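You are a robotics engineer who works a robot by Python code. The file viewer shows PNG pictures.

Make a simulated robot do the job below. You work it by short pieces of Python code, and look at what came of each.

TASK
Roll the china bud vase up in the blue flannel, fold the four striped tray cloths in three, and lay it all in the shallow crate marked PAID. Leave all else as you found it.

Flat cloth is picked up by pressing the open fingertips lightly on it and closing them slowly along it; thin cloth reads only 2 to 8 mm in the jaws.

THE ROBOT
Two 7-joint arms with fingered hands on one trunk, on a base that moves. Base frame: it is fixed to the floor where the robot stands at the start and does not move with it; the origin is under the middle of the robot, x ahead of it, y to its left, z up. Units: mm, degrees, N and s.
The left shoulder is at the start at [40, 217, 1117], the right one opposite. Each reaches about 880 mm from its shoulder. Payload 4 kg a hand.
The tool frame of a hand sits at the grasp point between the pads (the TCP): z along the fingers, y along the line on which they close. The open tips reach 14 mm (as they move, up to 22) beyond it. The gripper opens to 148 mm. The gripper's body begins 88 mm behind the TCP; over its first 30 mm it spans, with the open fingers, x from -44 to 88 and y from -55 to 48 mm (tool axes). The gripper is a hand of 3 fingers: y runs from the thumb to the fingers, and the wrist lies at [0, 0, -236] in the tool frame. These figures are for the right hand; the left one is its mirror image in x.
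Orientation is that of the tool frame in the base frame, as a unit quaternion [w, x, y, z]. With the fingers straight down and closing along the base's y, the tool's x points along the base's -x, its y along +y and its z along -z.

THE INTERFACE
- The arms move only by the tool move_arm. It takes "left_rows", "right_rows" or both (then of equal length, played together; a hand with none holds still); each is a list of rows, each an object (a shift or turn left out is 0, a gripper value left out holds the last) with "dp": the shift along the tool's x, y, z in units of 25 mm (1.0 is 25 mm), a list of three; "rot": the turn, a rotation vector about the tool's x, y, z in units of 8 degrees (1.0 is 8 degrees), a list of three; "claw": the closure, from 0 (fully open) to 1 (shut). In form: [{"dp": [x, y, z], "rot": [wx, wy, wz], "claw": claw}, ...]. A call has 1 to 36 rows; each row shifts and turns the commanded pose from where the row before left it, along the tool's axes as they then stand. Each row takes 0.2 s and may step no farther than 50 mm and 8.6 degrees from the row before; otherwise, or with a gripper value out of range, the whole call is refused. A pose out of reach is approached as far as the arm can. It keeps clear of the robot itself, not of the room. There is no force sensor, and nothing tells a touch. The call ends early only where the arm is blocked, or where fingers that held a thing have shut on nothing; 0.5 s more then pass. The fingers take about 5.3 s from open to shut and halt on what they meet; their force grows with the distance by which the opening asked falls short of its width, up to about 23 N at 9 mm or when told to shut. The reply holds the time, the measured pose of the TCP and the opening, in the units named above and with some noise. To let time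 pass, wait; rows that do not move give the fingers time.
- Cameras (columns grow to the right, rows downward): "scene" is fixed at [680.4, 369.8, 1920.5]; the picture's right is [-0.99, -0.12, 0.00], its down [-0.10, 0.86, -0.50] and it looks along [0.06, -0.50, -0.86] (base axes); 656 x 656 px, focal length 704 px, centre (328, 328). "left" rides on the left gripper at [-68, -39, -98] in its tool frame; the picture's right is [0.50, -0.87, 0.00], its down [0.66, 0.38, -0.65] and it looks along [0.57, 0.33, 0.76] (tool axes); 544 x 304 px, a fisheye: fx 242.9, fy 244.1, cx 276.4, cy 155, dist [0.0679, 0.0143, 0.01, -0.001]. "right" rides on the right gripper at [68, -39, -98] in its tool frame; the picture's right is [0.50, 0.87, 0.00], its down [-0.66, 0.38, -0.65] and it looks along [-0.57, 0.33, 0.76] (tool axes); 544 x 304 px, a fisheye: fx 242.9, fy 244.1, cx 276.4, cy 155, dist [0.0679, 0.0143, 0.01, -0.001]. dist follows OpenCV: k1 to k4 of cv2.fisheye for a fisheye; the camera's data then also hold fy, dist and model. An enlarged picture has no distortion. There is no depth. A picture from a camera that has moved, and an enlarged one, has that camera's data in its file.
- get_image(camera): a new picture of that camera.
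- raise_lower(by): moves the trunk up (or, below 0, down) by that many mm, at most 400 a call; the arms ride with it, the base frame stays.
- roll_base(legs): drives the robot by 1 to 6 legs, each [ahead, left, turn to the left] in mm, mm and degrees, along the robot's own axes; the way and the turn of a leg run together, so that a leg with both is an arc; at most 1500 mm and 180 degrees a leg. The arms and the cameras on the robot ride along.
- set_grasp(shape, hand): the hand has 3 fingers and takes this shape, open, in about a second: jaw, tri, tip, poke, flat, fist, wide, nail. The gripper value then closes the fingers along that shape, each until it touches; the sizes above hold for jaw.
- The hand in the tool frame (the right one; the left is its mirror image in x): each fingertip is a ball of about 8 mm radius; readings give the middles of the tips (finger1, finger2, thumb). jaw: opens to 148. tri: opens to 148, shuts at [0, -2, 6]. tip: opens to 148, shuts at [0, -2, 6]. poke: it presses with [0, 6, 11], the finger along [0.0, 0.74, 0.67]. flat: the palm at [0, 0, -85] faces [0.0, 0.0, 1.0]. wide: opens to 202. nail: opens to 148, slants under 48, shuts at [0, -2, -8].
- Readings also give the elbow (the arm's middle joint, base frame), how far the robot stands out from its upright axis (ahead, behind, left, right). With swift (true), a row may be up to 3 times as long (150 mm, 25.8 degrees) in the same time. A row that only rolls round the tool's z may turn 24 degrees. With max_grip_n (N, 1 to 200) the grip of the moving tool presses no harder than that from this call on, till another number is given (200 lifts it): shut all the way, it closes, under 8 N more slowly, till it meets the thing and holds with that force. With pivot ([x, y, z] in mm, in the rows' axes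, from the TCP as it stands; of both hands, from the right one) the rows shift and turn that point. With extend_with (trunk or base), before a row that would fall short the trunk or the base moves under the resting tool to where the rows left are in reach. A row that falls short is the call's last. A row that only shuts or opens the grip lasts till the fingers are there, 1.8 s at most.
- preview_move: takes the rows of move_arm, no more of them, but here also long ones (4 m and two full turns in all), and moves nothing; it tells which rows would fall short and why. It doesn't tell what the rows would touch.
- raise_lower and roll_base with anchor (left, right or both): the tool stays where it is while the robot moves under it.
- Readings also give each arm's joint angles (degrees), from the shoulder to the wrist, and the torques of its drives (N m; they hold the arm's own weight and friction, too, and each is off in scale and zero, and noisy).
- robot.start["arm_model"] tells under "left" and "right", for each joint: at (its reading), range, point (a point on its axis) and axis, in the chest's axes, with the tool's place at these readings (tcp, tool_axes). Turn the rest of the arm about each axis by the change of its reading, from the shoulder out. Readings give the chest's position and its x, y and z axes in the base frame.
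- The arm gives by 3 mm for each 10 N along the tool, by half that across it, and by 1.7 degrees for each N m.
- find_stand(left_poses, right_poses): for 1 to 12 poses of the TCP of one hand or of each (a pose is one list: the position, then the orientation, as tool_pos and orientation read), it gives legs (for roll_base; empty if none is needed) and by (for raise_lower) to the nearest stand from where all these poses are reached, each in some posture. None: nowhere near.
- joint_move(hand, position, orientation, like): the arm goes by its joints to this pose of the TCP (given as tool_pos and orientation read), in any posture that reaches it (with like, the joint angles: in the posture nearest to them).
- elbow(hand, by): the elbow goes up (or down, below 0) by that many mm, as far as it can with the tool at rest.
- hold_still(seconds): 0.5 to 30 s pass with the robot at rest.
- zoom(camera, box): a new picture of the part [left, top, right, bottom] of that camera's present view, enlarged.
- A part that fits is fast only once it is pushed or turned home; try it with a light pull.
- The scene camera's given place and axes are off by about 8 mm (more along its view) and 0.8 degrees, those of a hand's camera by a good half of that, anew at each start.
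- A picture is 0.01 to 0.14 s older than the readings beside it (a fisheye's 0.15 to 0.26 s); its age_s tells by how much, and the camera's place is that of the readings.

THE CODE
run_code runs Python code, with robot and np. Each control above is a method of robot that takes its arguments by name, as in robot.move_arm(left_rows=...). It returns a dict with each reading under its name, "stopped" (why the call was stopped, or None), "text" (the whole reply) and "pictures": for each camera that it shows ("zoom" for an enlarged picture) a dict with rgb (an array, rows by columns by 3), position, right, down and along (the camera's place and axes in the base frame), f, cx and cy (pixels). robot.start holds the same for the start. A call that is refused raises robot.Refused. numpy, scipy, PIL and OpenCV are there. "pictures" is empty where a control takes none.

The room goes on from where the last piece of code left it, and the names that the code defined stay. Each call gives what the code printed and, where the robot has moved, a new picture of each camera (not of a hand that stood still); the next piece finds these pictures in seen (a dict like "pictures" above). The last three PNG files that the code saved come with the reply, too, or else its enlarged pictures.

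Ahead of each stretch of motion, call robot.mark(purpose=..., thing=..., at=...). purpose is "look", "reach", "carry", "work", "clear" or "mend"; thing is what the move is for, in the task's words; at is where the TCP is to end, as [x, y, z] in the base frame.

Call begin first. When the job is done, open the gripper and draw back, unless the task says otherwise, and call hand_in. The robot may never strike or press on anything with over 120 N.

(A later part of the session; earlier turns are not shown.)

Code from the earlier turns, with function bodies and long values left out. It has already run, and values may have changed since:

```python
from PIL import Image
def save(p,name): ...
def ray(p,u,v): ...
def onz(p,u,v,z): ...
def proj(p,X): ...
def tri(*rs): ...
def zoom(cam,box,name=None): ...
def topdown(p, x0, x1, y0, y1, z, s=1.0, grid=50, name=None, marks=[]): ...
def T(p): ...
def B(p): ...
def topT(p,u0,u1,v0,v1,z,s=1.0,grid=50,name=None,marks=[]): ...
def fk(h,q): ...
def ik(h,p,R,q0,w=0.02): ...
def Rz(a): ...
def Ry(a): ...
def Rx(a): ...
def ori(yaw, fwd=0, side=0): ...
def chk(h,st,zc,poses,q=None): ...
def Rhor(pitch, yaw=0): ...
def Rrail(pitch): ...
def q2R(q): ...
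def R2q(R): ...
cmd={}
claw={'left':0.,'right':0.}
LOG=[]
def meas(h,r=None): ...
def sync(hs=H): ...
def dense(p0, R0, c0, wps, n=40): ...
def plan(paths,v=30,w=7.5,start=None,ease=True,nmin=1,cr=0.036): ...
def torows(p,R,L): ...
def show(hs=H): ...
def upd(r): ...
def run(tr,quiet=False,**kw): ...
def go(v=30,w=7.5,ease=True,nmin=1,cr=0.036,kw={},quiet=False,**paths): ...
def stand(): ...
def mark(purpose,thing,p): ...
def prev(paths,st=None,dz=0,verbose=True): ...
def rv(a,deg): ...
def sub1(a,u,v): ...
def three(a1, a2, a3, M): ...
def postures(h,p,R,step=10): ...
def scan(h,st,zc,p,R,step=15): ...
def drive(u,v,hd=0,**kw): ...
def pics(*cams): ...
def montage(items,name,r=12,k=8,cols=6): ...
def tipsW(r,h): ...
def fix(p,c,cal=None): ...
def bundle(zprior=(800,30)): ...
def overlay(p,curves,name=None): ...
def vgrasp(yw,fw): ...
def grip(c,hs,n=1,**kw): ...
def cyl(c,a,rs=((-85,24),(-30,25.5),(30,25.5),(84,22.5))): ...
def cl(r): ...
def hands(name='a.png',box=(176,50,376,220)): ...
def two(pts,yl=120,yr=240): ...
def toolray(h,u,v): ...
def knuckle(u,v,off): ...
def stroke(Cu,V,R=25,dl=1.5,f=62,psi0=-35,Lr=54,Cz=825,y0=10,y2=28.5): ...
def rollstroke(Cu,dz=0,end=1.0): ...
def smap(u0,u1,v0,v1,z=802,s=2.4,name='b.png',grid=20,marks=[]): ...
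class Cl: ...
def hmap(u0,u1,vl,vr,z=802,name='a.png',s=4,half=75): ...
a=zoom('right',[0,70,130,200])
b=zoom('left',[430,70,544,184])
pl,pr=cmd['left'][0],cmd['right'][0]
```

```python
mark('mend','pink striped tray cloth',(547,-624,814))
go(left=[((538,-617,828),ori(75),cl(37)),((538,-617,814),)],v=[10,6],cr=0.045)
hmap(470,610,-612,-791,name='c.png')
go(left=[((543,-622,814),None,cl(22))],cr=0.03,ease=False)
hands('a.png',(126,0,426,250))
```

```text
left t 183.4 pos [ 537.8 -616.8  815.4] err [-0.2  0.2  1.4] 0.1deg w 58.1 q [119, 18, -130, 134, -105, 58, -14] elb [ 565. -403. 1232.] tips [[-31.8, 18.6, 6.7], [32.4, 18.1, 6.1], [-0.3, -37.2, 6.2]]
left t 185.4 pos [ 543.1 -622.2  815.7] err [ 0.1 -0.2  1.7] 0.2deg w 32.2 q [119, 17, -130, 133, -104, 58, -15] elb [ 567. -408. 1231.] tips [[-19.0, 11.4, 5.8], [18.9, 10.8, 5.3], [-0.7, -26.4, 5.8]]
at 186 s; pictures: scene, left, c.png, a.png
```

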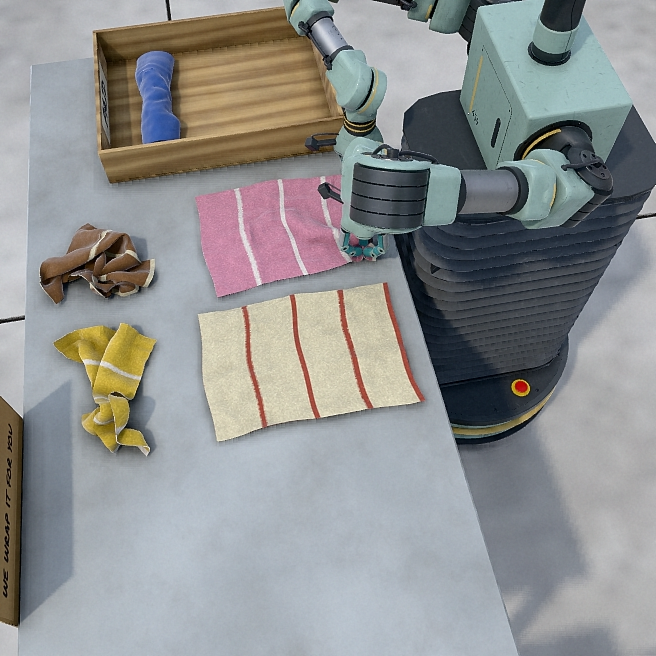

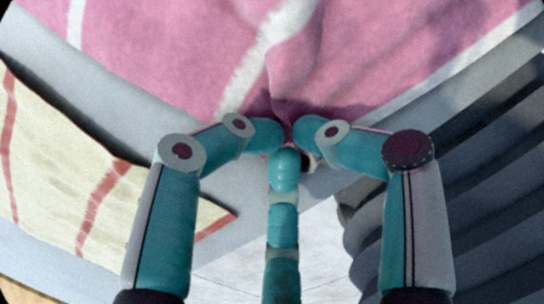

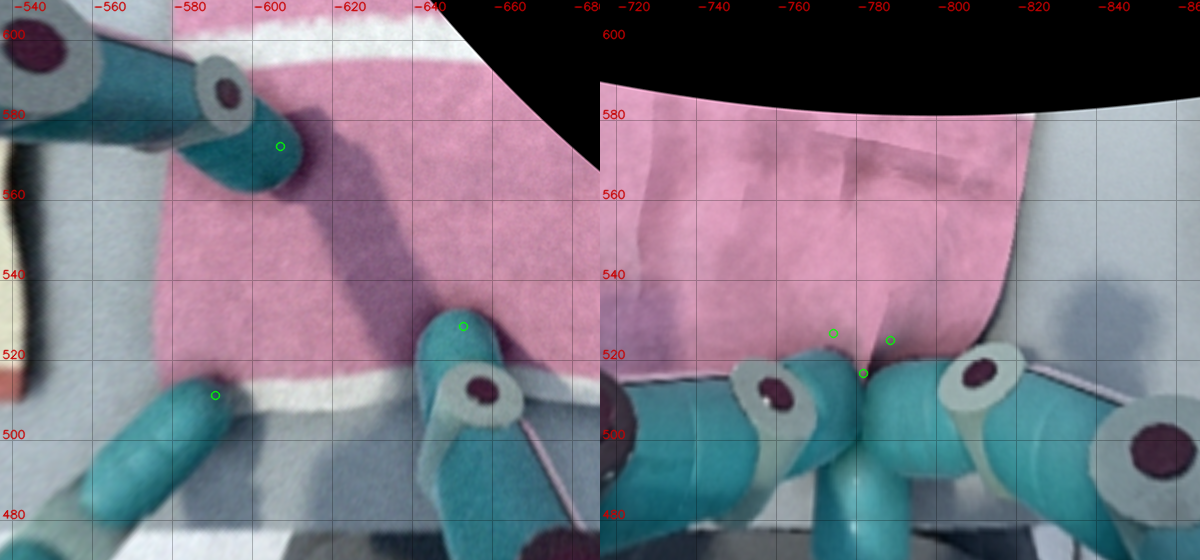

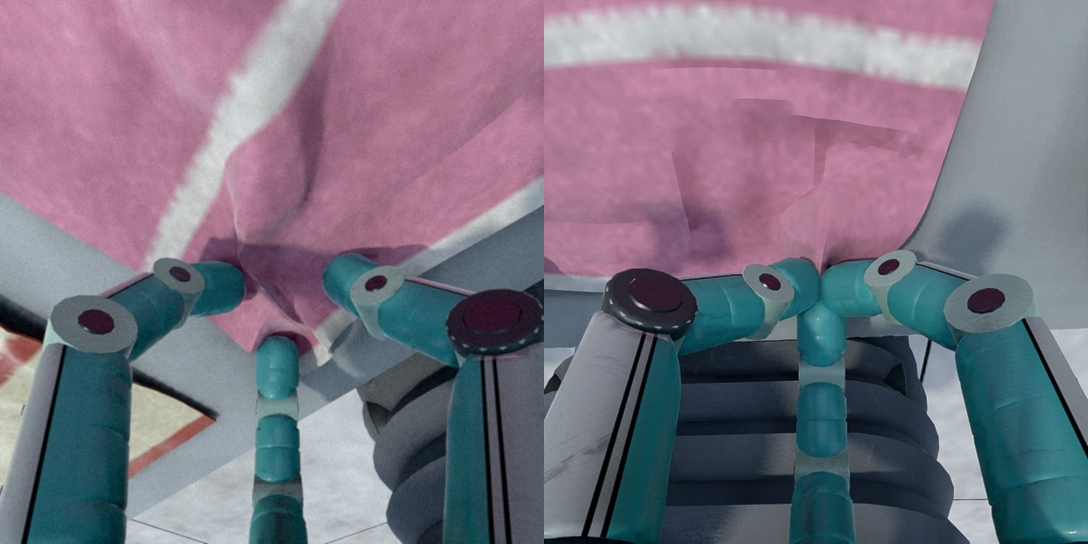

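```python
go(left=[(None,None,1)],cr=0.05,ease=False)
hands('a.png',(126,0,426,250));zoom('scene',[180,150,420,320],'b.png');
```

```text
left t 188.3 pos [ 543.3 -622.   814.4] err [0.3 0.  0.4] 0.2deg w 15.7 q [118, 17, -130, 133, -104, 58, -15] elb [ 567. -408. 1230.] tips [[-6.9, 3.3, 1.7], [8.8, 2.9, 3.2], [-0.4, -13.2, 3.5]]
at 188 s; pictures: scene, left, a.png, b.png
```

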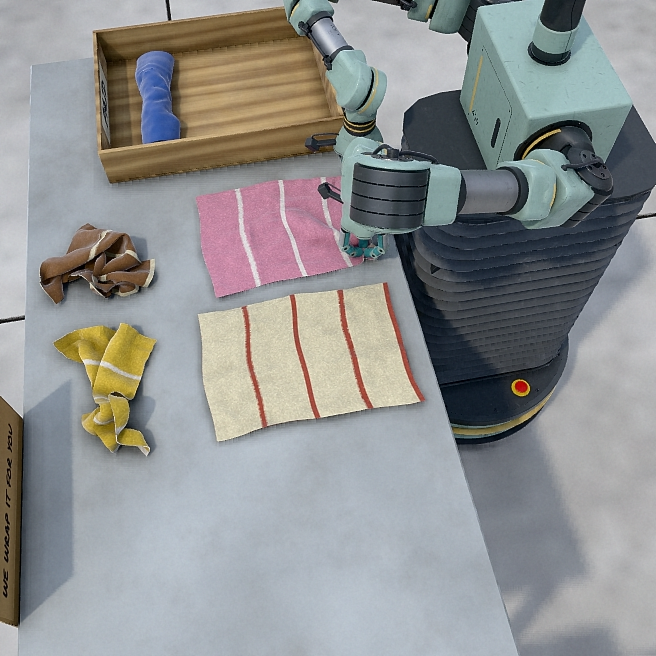

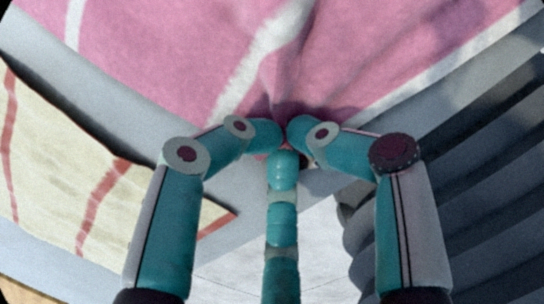

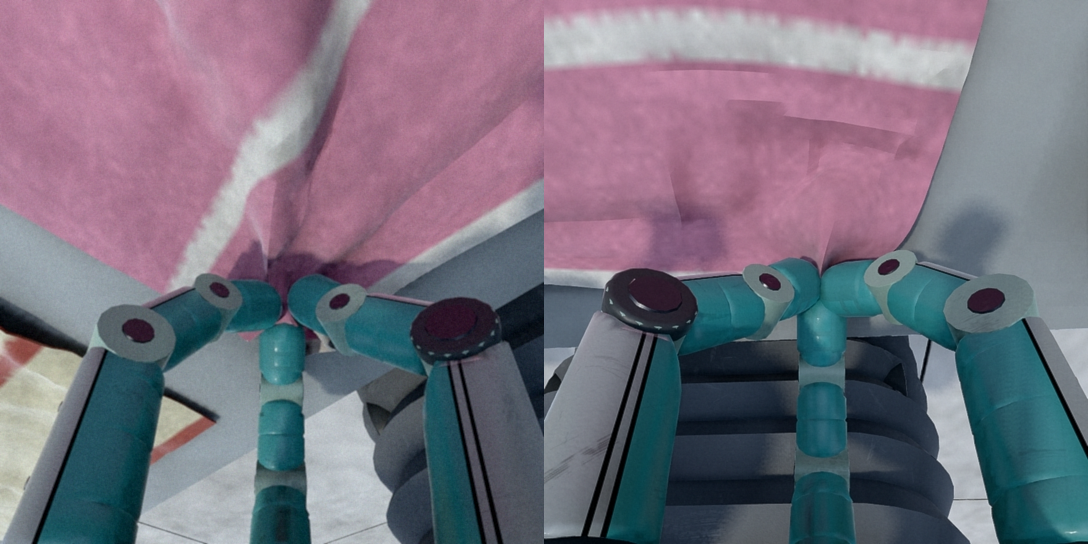

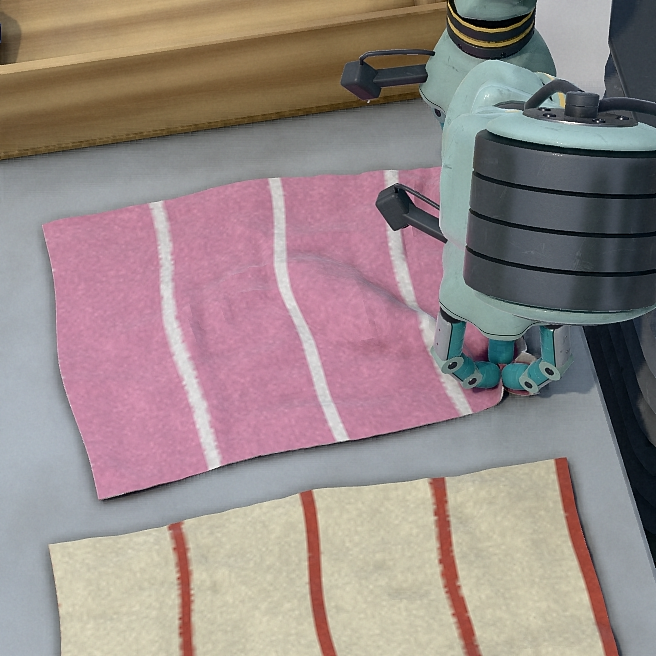

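```python
mark('work','pink striped tray cloth',(690,-620,828))
go(left=[((548,-620,840),ori(80)),((575,-618,870),ori(85,-3)),((615,-617,884),ori(90,-6))],
   right=[((528,-783,850),ori(240)),((562,-784,890),ori(240,-3)),((615,-785,908),ori(240,-6))],v=12)
hands('a.png',(72,0,472,304));zoom('scene',[180,130,420,320],'b.png');smap(470,910,-880,-540,s=2,name='c.png');
```

```text
left t 191.3 pos [ 615.2 -617.1  883.6] err [ 0.2 -0.1 -0.4] 0.2deg w 15.4 q [123, 21, -126, 113, -80, 72, -37] elb [ 548. -386. 1252.] tips [[-6.9, 3.3, 1.7], [8.8, 2.9, 3.2], [-0.4, -13.2, 3.5]]
right t 191.3 pos [ 615.  -785.1  907.9] err [ 0.  -0.1 -0.1] 0.4deg w 14.3 q [109, 25, -102, 112, -99, 97, -7] elb [  571. -1056.  1185.] tips [[5.3, 4.1, 2.1], [-5.3, 2.9, 1.1], [-0.7, -8.9, 4.0]]
at 191 s; pictures: scene, right, left, a.png, b.png, c.png
```

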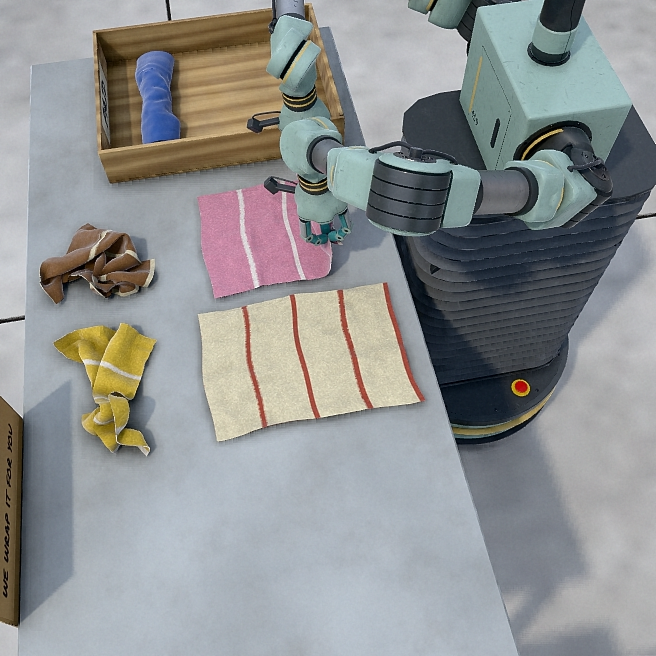

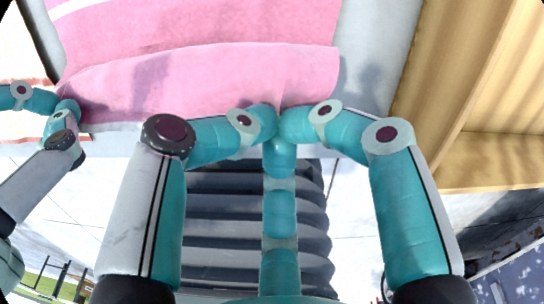

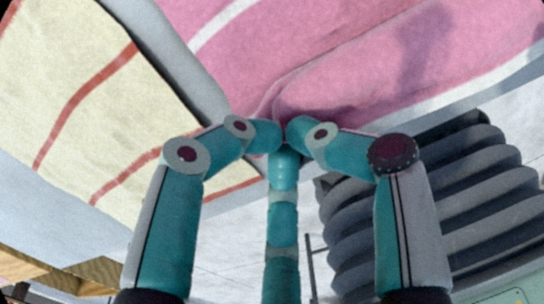

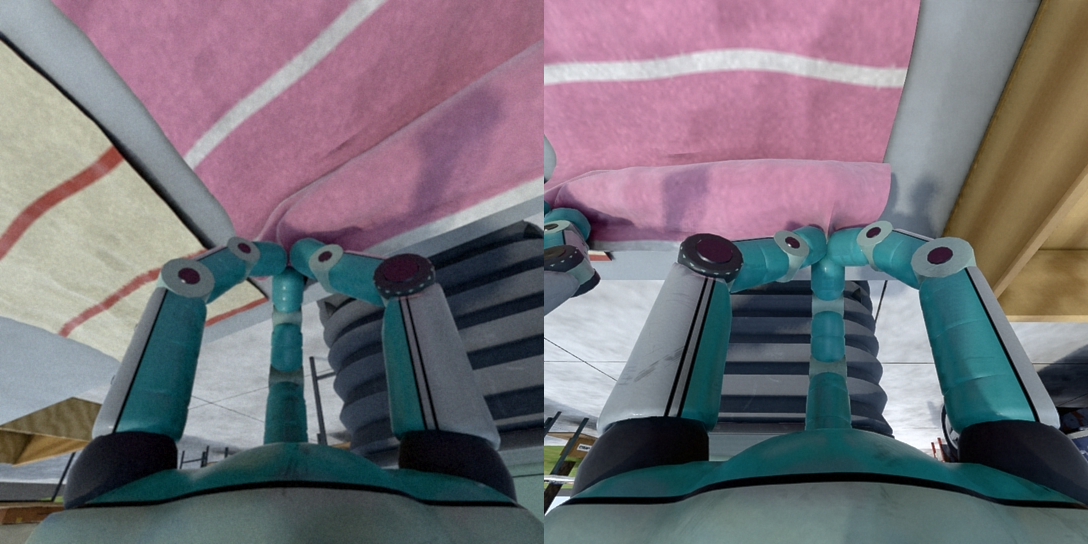

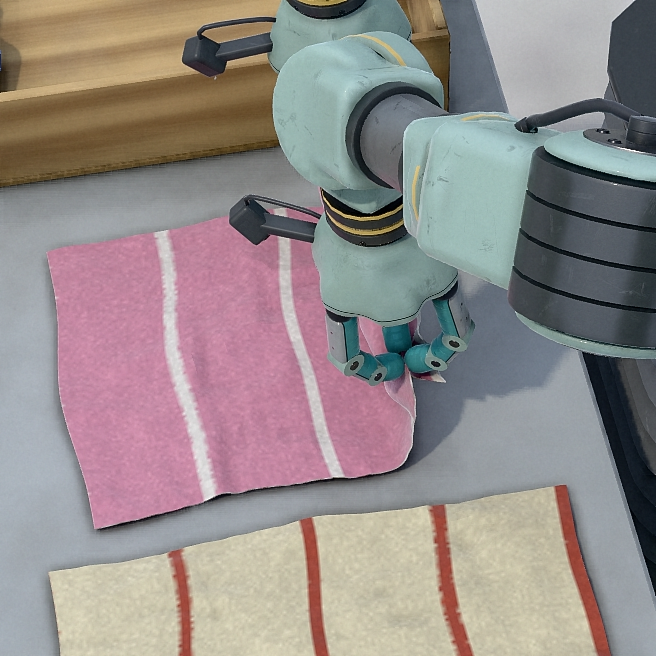

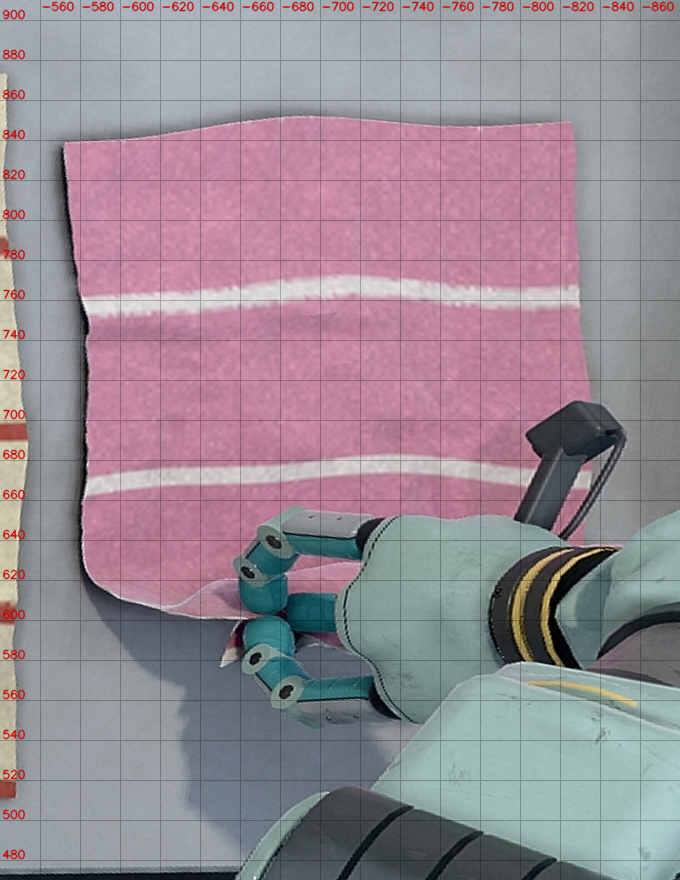

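```python
P=dict(left=[((645,-620,870),ori(100,-20)),((664,-622,846),ori(110,-34)),((668,-622,828),ori(112,-38))],
   right=[((662,-788,892),ori(240,-20)),((692,-790,856),ori(240,-34)),((698,-790,828),ori(240,-38))])
t=prev(P)
if 'every' in t:
    go(**P,v=12,w=5)
    hands('a.png',(72,0,472,304));zoom('scene',[180,130,420,320],'b.png');smap(470,910,-880,-540,s=2,name='c.png');
```

```text
every row is in reach
left t 195.0 pos [ 668.1 -621.9  827.8] err [ 0.1  0.1 -0.2] 0.3deg w 15.4 q [99, 9, -125, 63, -77, 115, -66] elb [ 607. -457. 1121.] tips [[-6.9, 3.3, 1.7], [9.4, 2.0, 3.1], [-0.4, -13.2, 3.5]]
right t 195.0 pos [ 697.9 -789.1  827.9] err [-0.1  0.9 -0.1] 0.4deg w 14.3 q [95, 6, -120, 50, -88, 126, -67] elb [ 612. -936. 1096.] tips [[5.3, 4.1, 2.1], [-4.9, 2.1, 0.9], [0.3, -9.7, 3.5]]
at 195 s; pictures: scene, right, left, a.png, b.png, c.png
```

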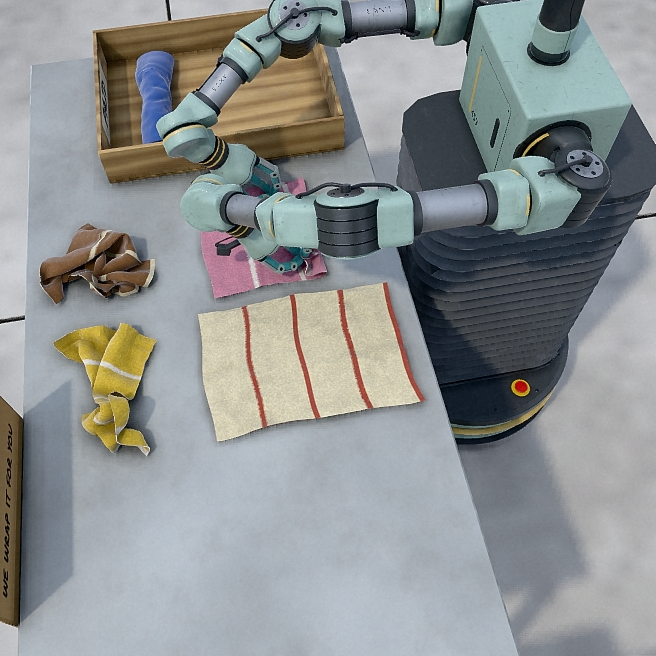

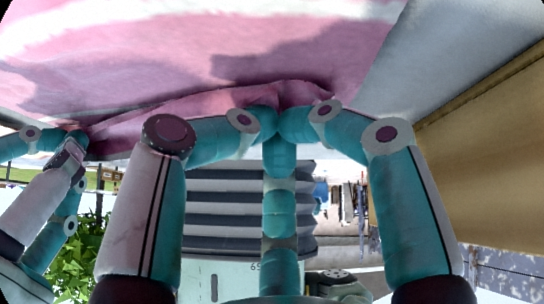

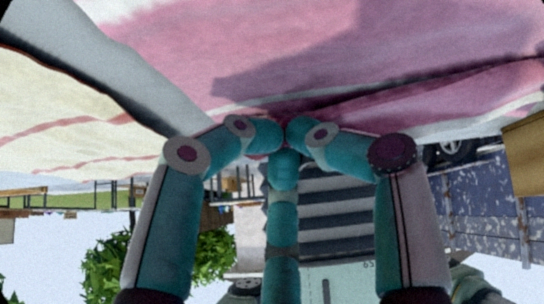

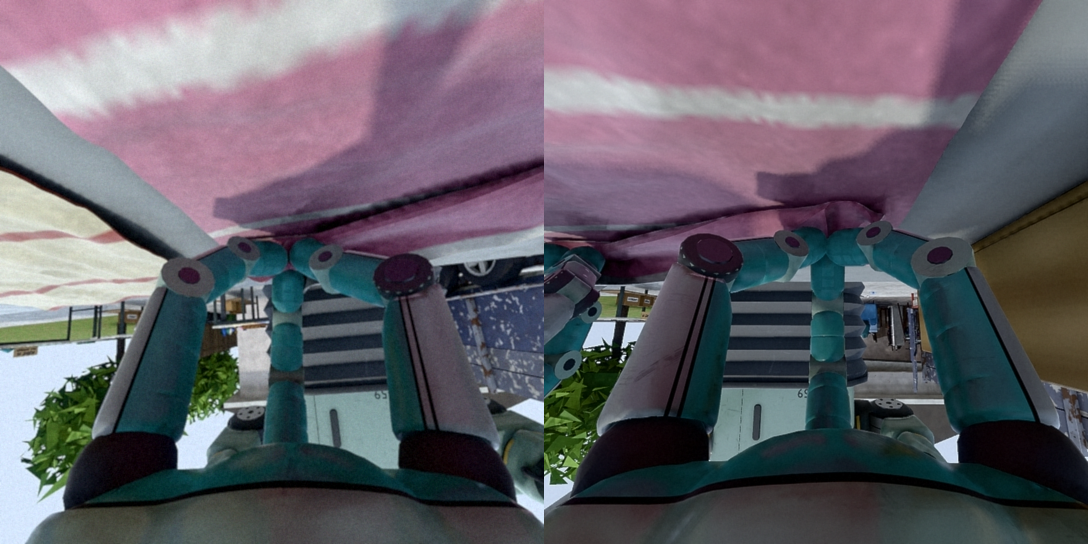

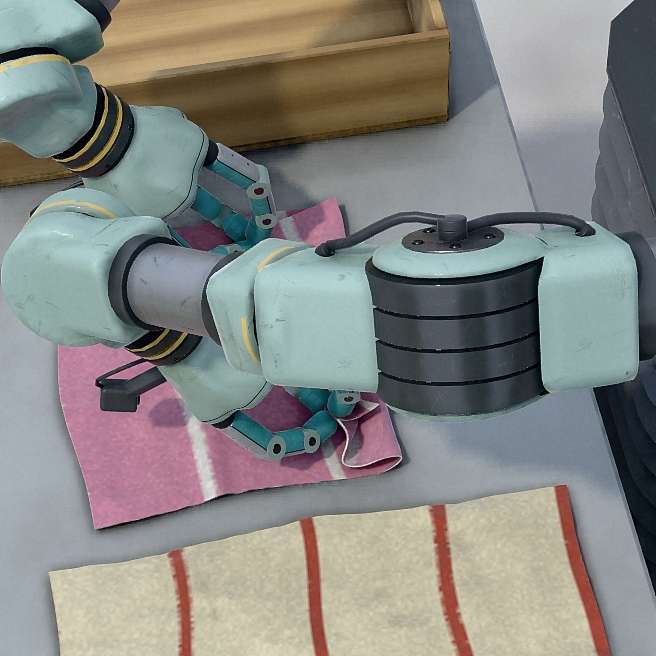

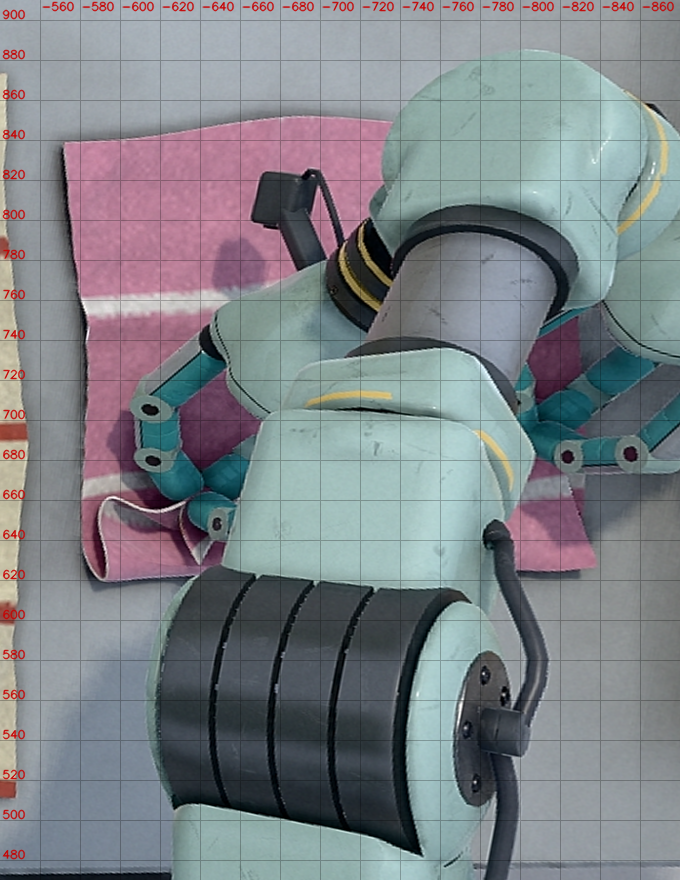

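```python
mark('mend','pink striped tray cloth',(660,-621,830))
P=dict(left=[((655,-621,862),ori(112,-34)),((620,-620,878),ori(112,-28)),((580,-619,848),ori(112,-24)),((615,-620,840),ori(112,-30)),((652,-621,832),ori(112,-38))],
   right=[((675,-789,878),ori(240,-34)),((625,-788,902),ori(240,-28)),((580,-787,862),ori(240,-24)),((630,-789,845),ori(240,-30)),((684,-791,832),ori(240,-38))])
t=prev(P)
if 'every' in t:
    go(**P,v=13,w=5)
    hands('a.png',(72,0,472,304));zoom('scene',[230,160,370,300],'b.png');smap(470,910,-880,-540,s=2,name='c.png');
```

```text
every row is in reach
left t 200.1 pos [ 651.3 -621.   831.3] err [-0.7  0.  -0.7] 0.1deg w 15.4 q [100, 12, -123, 70, -77, 112, -60] elb [ 604. -441. 1126.] tips [[-6.9, 3.3, 1.7], [9.4, 2.0, 3.1], [-0.4, -13.2, 3.5]]
right t 200.1 pos [ 683.7 -790.6  832.4] err [-0.3  0.4  0.4] 0.2deg w 14.0 q [96, 9, -118, 57, -87, 123, -62] elb [ 610. -953. 1103.] tips [[6.9, 3.7, 1.9], [-4.9, 2.1, 0.9], [0.3, -9.7, 3.5]]
at 200 s; pictures: scene, right, left, a.png, b.png, c.png
```

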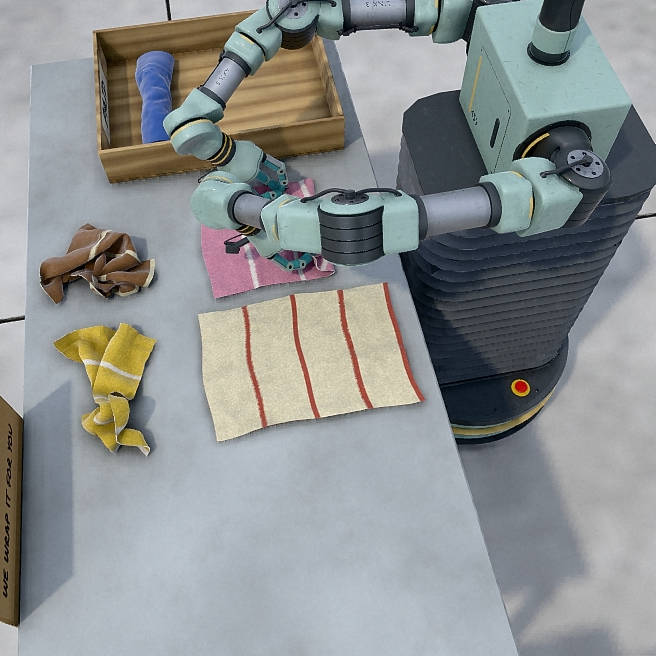

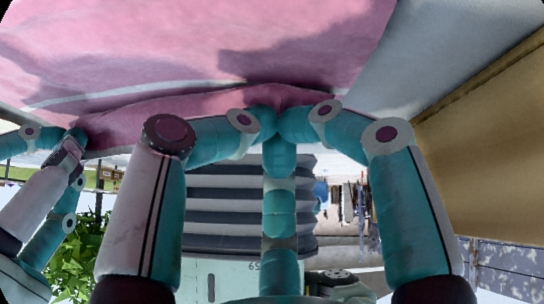

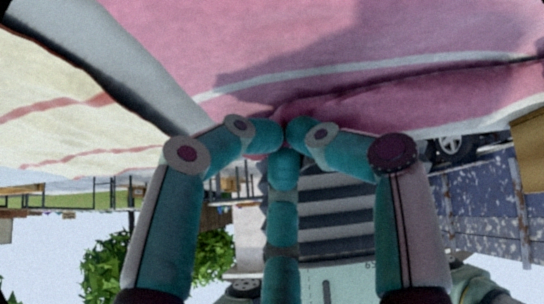

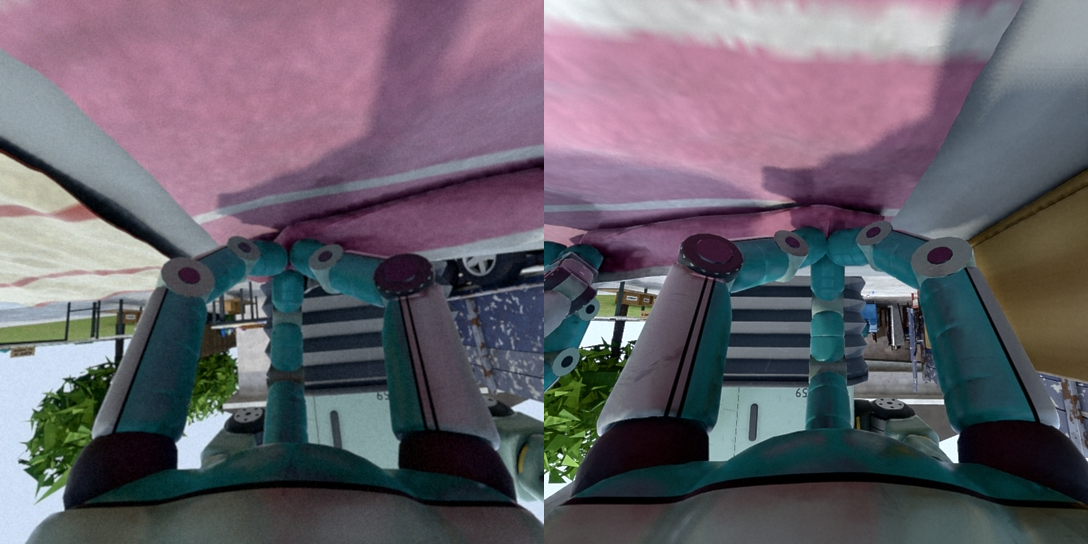

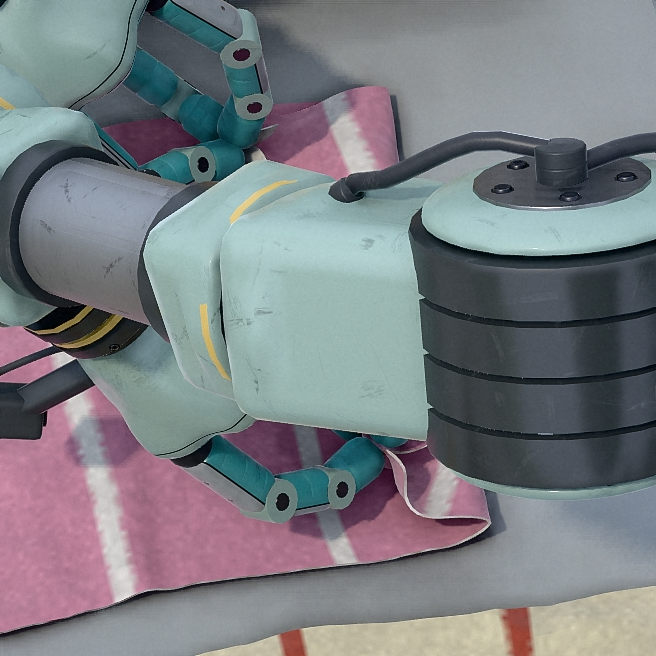

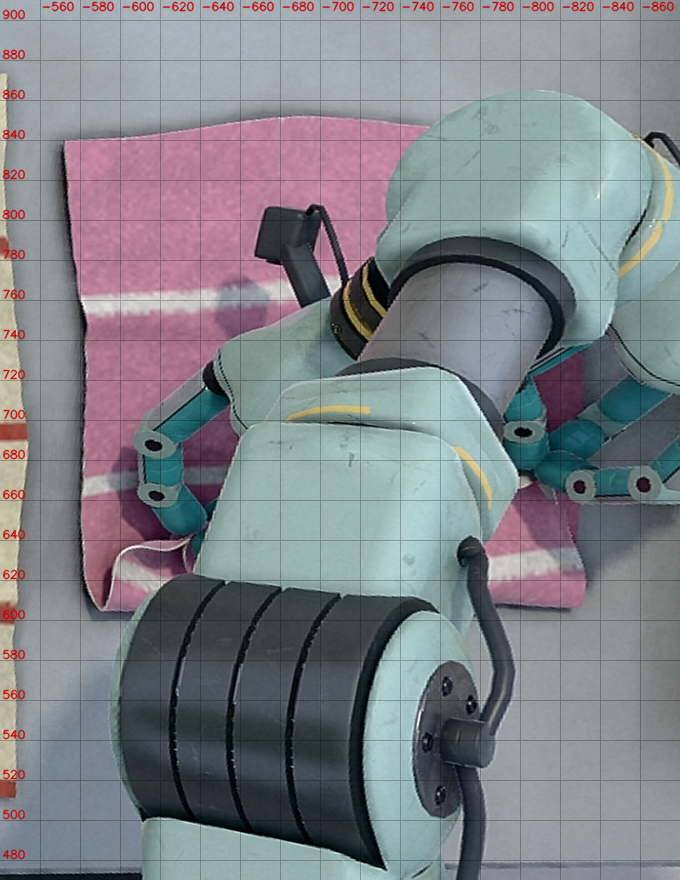

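```python
mark('clear','pink striped tray cloth',(760,-620,850))
go(left=[((654,-621,832),None,cl(16))],right=[((687,-791,832),None,cl(16))],ease=False,nmin=3)
hands('a.png',(72,0,472,304))
P=dict(left=[((685,-616,824),ori(118,-22),cl(19)),((725,-612,820),ori(120,-8),cl(20)),((752,-612,821),ori(120,-4)),((775,-612,850),ori(135,0))],
   right=[((708,-794,824),ori(240,-22),cl(19)),((738,-798,820),ori(240,-8),cl(20)),((758,-798,821),ori(240,-4)),((780,-798,850),ori(225,0))])
go(**P,v=11,w=5)
hands('b.png',(72,0,472,304));smap(470,910,-880,-540,s=2,name='c.png');
```

```text
left t 201.6 pos [ 653.4 -620.6  832. ] err [-0.6  0.4  0. ] 0.1deg w 17.1 q [100, 12, -123, 69, -77, 112, -61] elb [ 604. -442. 1126.] tips [[-13.7, 8.4, 5.8], [14.3, 8.7, 7.0], [-0.3, -16.4, 6.1]]
right t 201.6 pos [ 687.  -790.9  832.5] err [0.  0.1 0.5] 0.3deg w 16.4 q [96, 8, -119, 56, -87, 124, -63] elb [ 611. -951. 1103.] tips [[14.3, 7.9, 6.2], [-13.9, 7.6, 5.8], [-0.2, -15.7, 7.0]]
left t 205.5 pos [ 774.4 -611.5  849.2] err [-0.6  0.5 -0.8] 0.3deg w 22.8 q [108, 16, -121, 79, -90, 82, -15] elb [ 590. -415. 1174.] tips [[-16.6, 10.3, 5.7], [15.9, 9.7, 5.9], [0.0, -20.2, 6.4]]
right t 205.5 pos [ 778.8 -798.1  850.7] err [-1.2 -0.1  0.7] 0.2deg w 22.4 q [102, 17, -110, 77, -102, 92, -16] elb [  597. -1008.  1143.] tips [[17.7, 10.1, 5.9], [-16.9, 10.3, 5.9], [0.2, -20.4, 6.0]]
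at 206 s; pictures: scene, right, left, a.png, b.png, c.png
```

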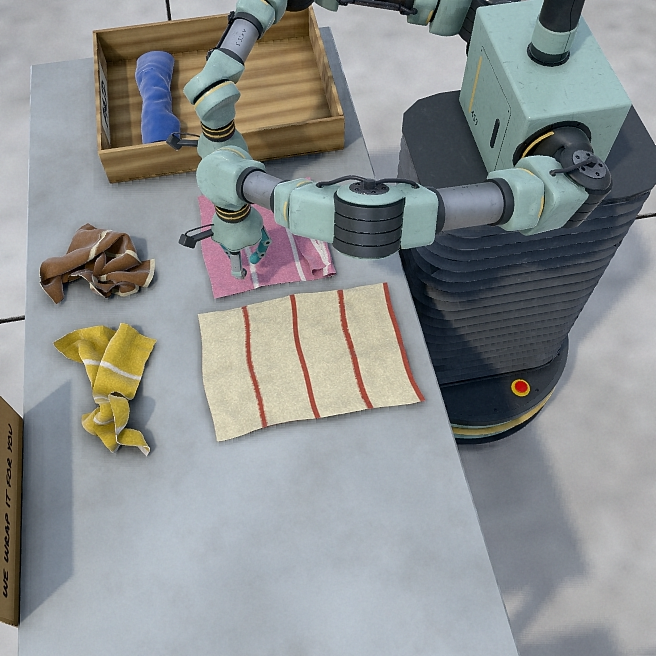

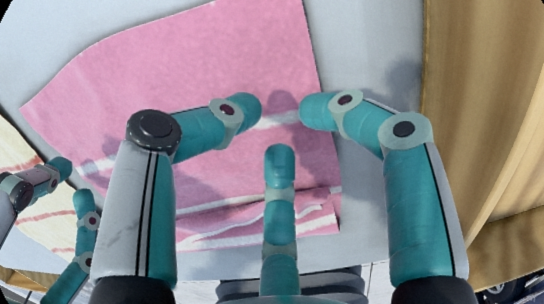

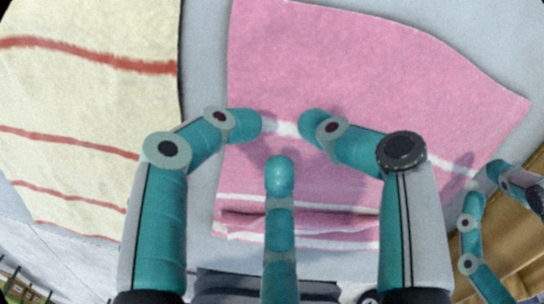

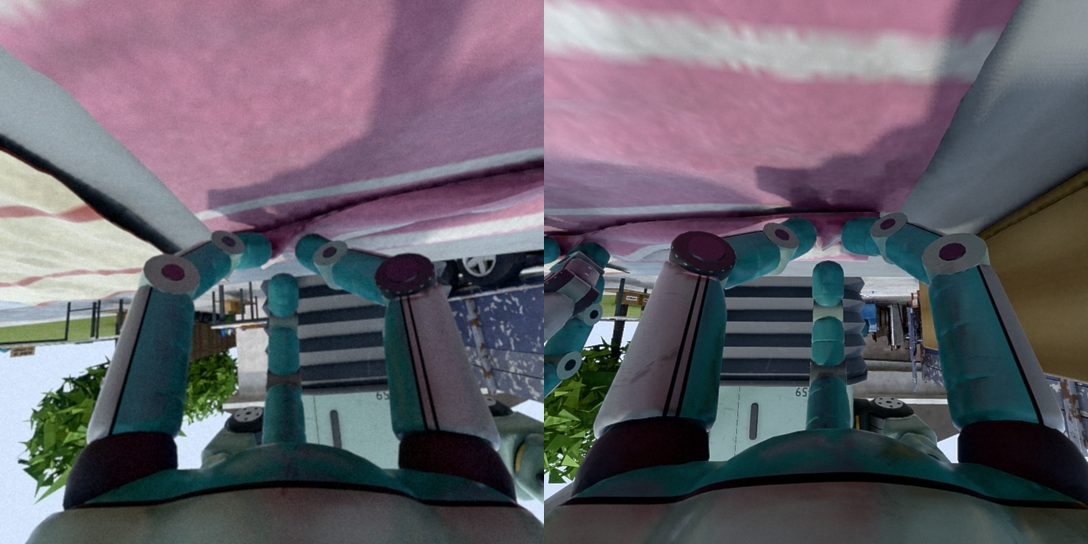

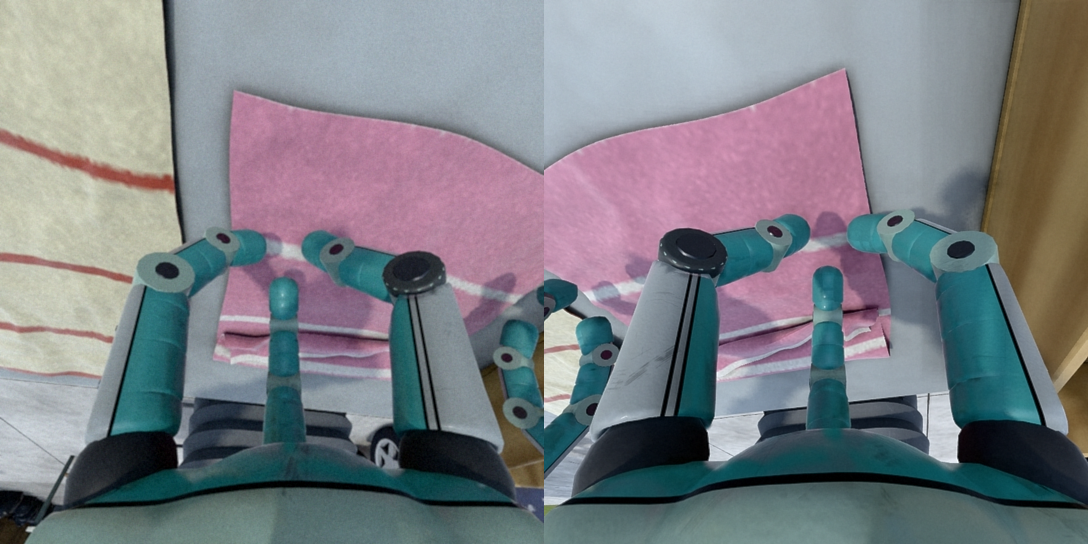

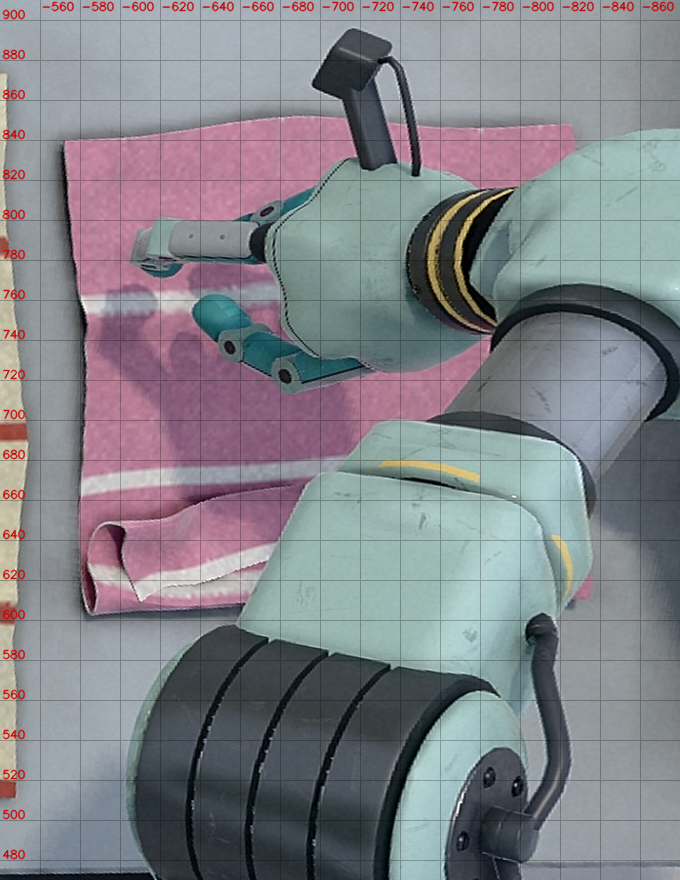

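```python
C=Cl((844,-699),1.8)   # origin: middle of the far edge
mark('mend','pink striped tray cloth',C.p(-32,83,814))
go(**C.two([(-33,95,828,105,0,31),(-33,95,813.8,105,0,31)]),v=[15,6])
hmap(740,880,-604,-794,name='c.png')
go(**C.two([(-33,82,813.8,105,0,8)]),cr=0.03,ease=False)
hands('a.png',(126,0,426,250))
```

```text
left t 207.7 pos [ 807.7 -604.3  815.9] err [-0.3  0.8  2.1] 0.3deg w 44.8 q [103, 14, -122, 68, -90, 82, -50] elb [ 600. -432. 1141.] tips [[-25.5, 15.0, 6.6], [27.6, 15.6, 6.6], [0.1, -31.3, 6.6]]
right t 207.7 pos [ 812.8 -794.9  816.2] err [-1.2  0.1  2.4] 0.3deg w 44.4 q [98, 13, -112, 65, -100, 89, -55] elb [ 606. -979. 1117.] tips [[27.7, 15.4, 5.3], [-26.8, 14.7, 5.9], [0.4, -31.3, 5.7]]
left t 210.5 pos [ 807.4 -617.2  813.4] err [-1.1  0.8 -0.4] 0.3deg w 12.2 q [102, 12, -121, 67, -90, 82, -50] elb [ 602. -442. 1138.] tips [[-8.0, 2.9, 3.2], [7.8, 3.5, 3.3], [-0.2, -8.1, 3.2]]
right t 210.5 pos [ 813.  -782.2  818.2] err [-0.6 -0.2  4.4] 0.3deg w 0.0 q [98, 11, -112, 64, -100, 90, -54] elb [ 607. -968. 1117.] tips [[5.9, 4.6, 7.6], [-7.3, 3.8, 7.9], [0.1, -8.1, 8.1]]
at 211 s; pictures: scene, right, left, c.png, a.png
```

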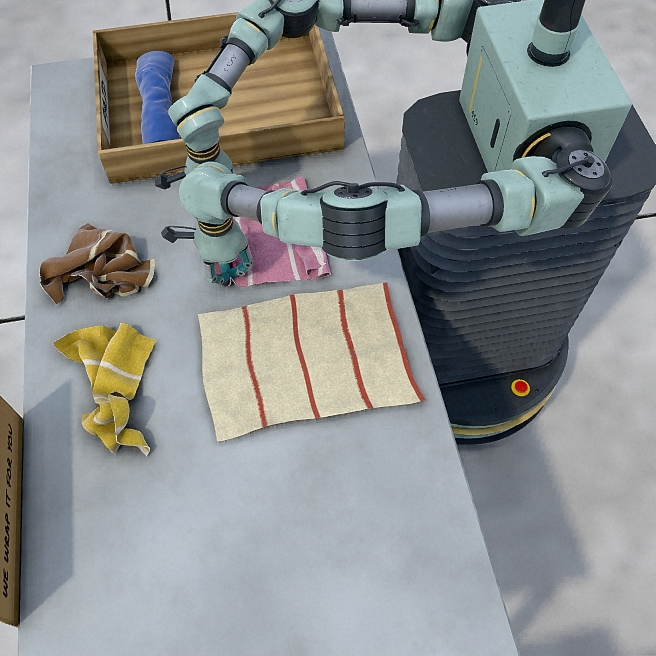

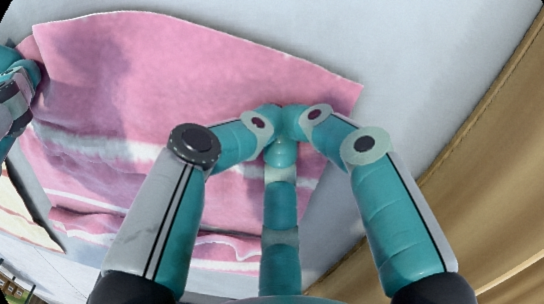

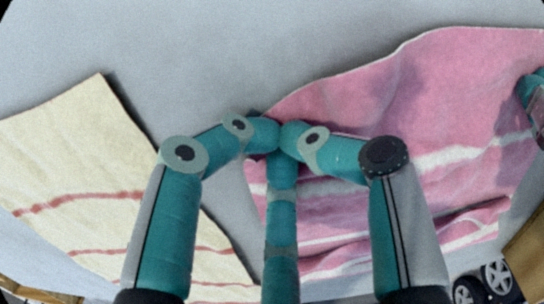

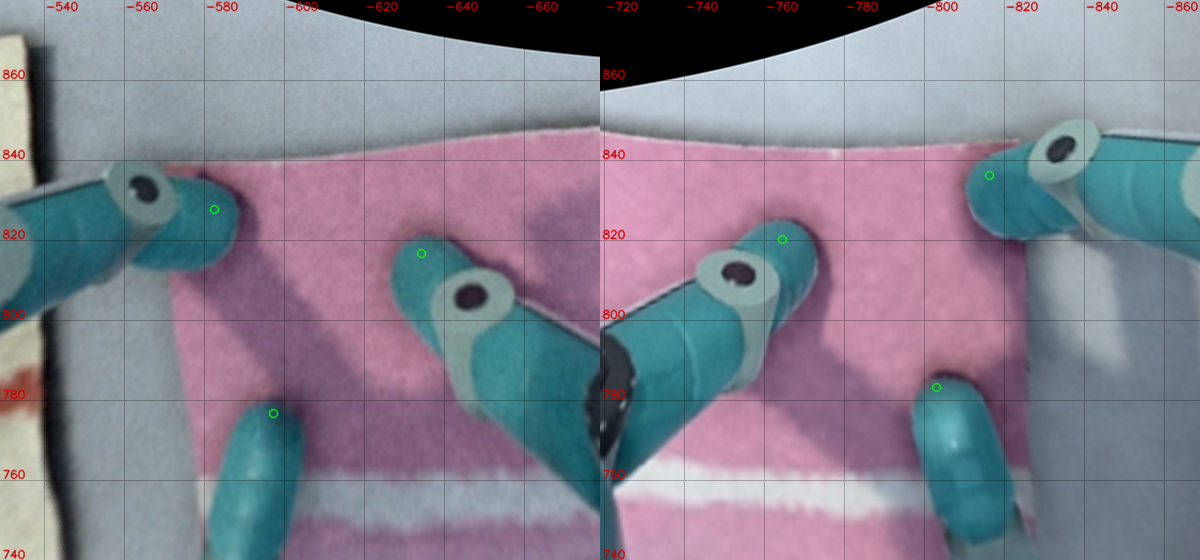

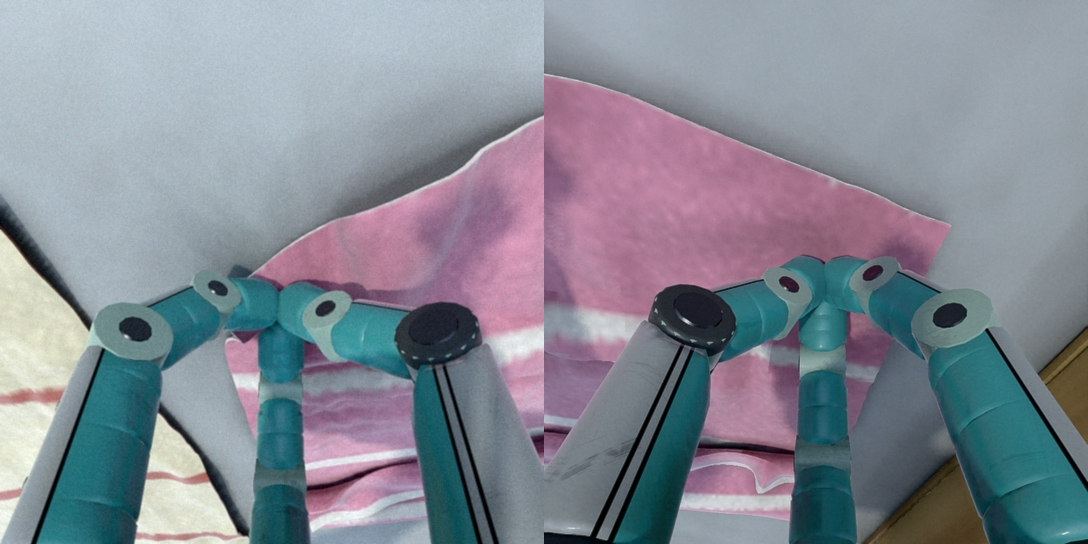

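```python
mark('mend','pink striped tray cloth',(803,-795,815))
go(right=[((808,-783,826),None,cl(14)),((800,-786,824),ori(270),cl(44))],v=8,cr=0.045,quiet=True)
hmap(730,880,-617,-786,name='c.png')
```

```text
at 215 s; pictures: scene, right, c.png
```

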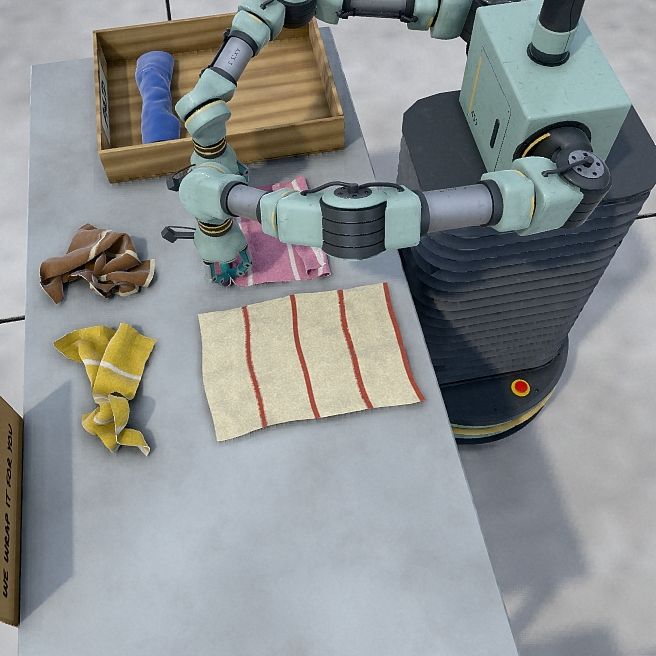

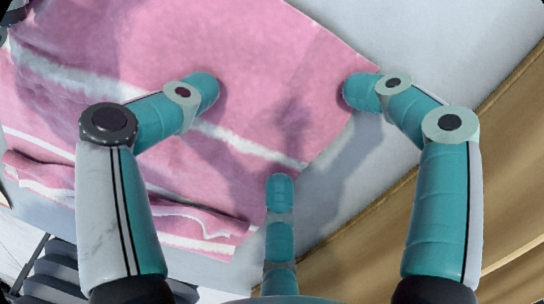

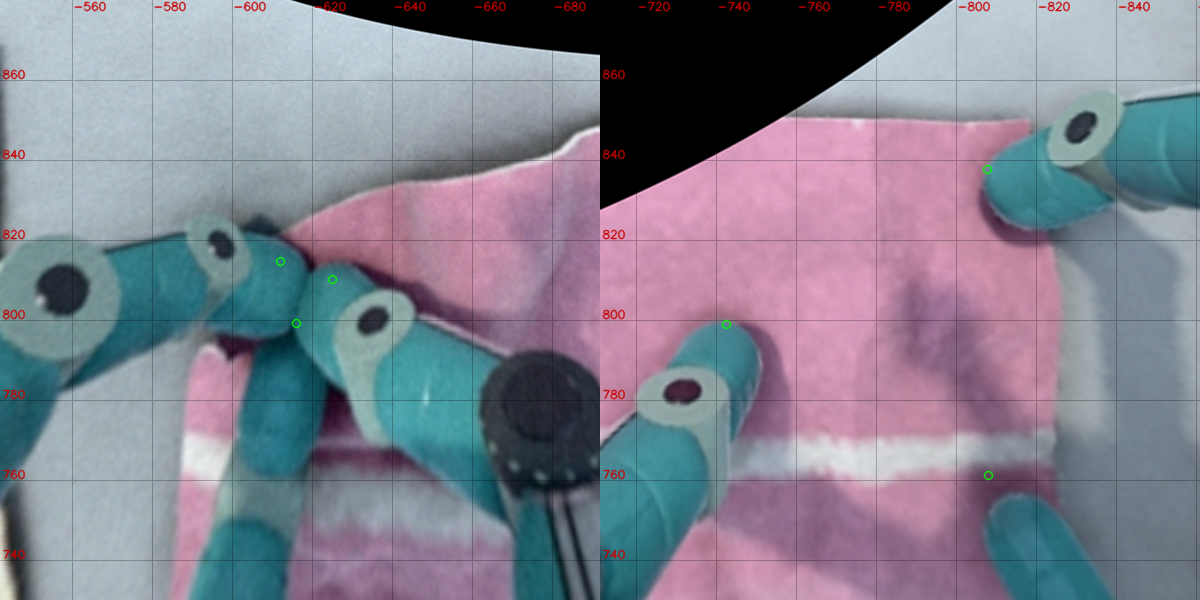

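```python
go(right=[((800,-786,815.3),)],v=5)
go(right=[((803,-788,815.3),None,cl(34))],cr=0.03,ease=False)
hands('a.png',(126,0,426,250))
```

```text
right t 216.2 pos [ 798.9 -786.4  816.4] err [-1.1 -0.4  1.1] 0.3deg w 70.7 q [99, 13, -112, 69, -100, 88, -64] elb [ 605. -982. 1122.] tips [[38.6, 22.3, 6.2], [-38.1, 22.0, 6.4], [0.1, -43.3, 5.8]]
right t 218.8 pos [ 802.9 -787.7  816.2] err [-0.1  0.3  0.9] 0.2deg w 48.3 q [99, 13, -112, 68, -100, 89, -65] elb [ 605. -980. 1121.] tips [[27.2, 16.8, 5.5], [-26.8, 15.6, 6.0], [0.4, -32.1, 6.3]]
at 219 s; pictures: scene, right, a.png
```

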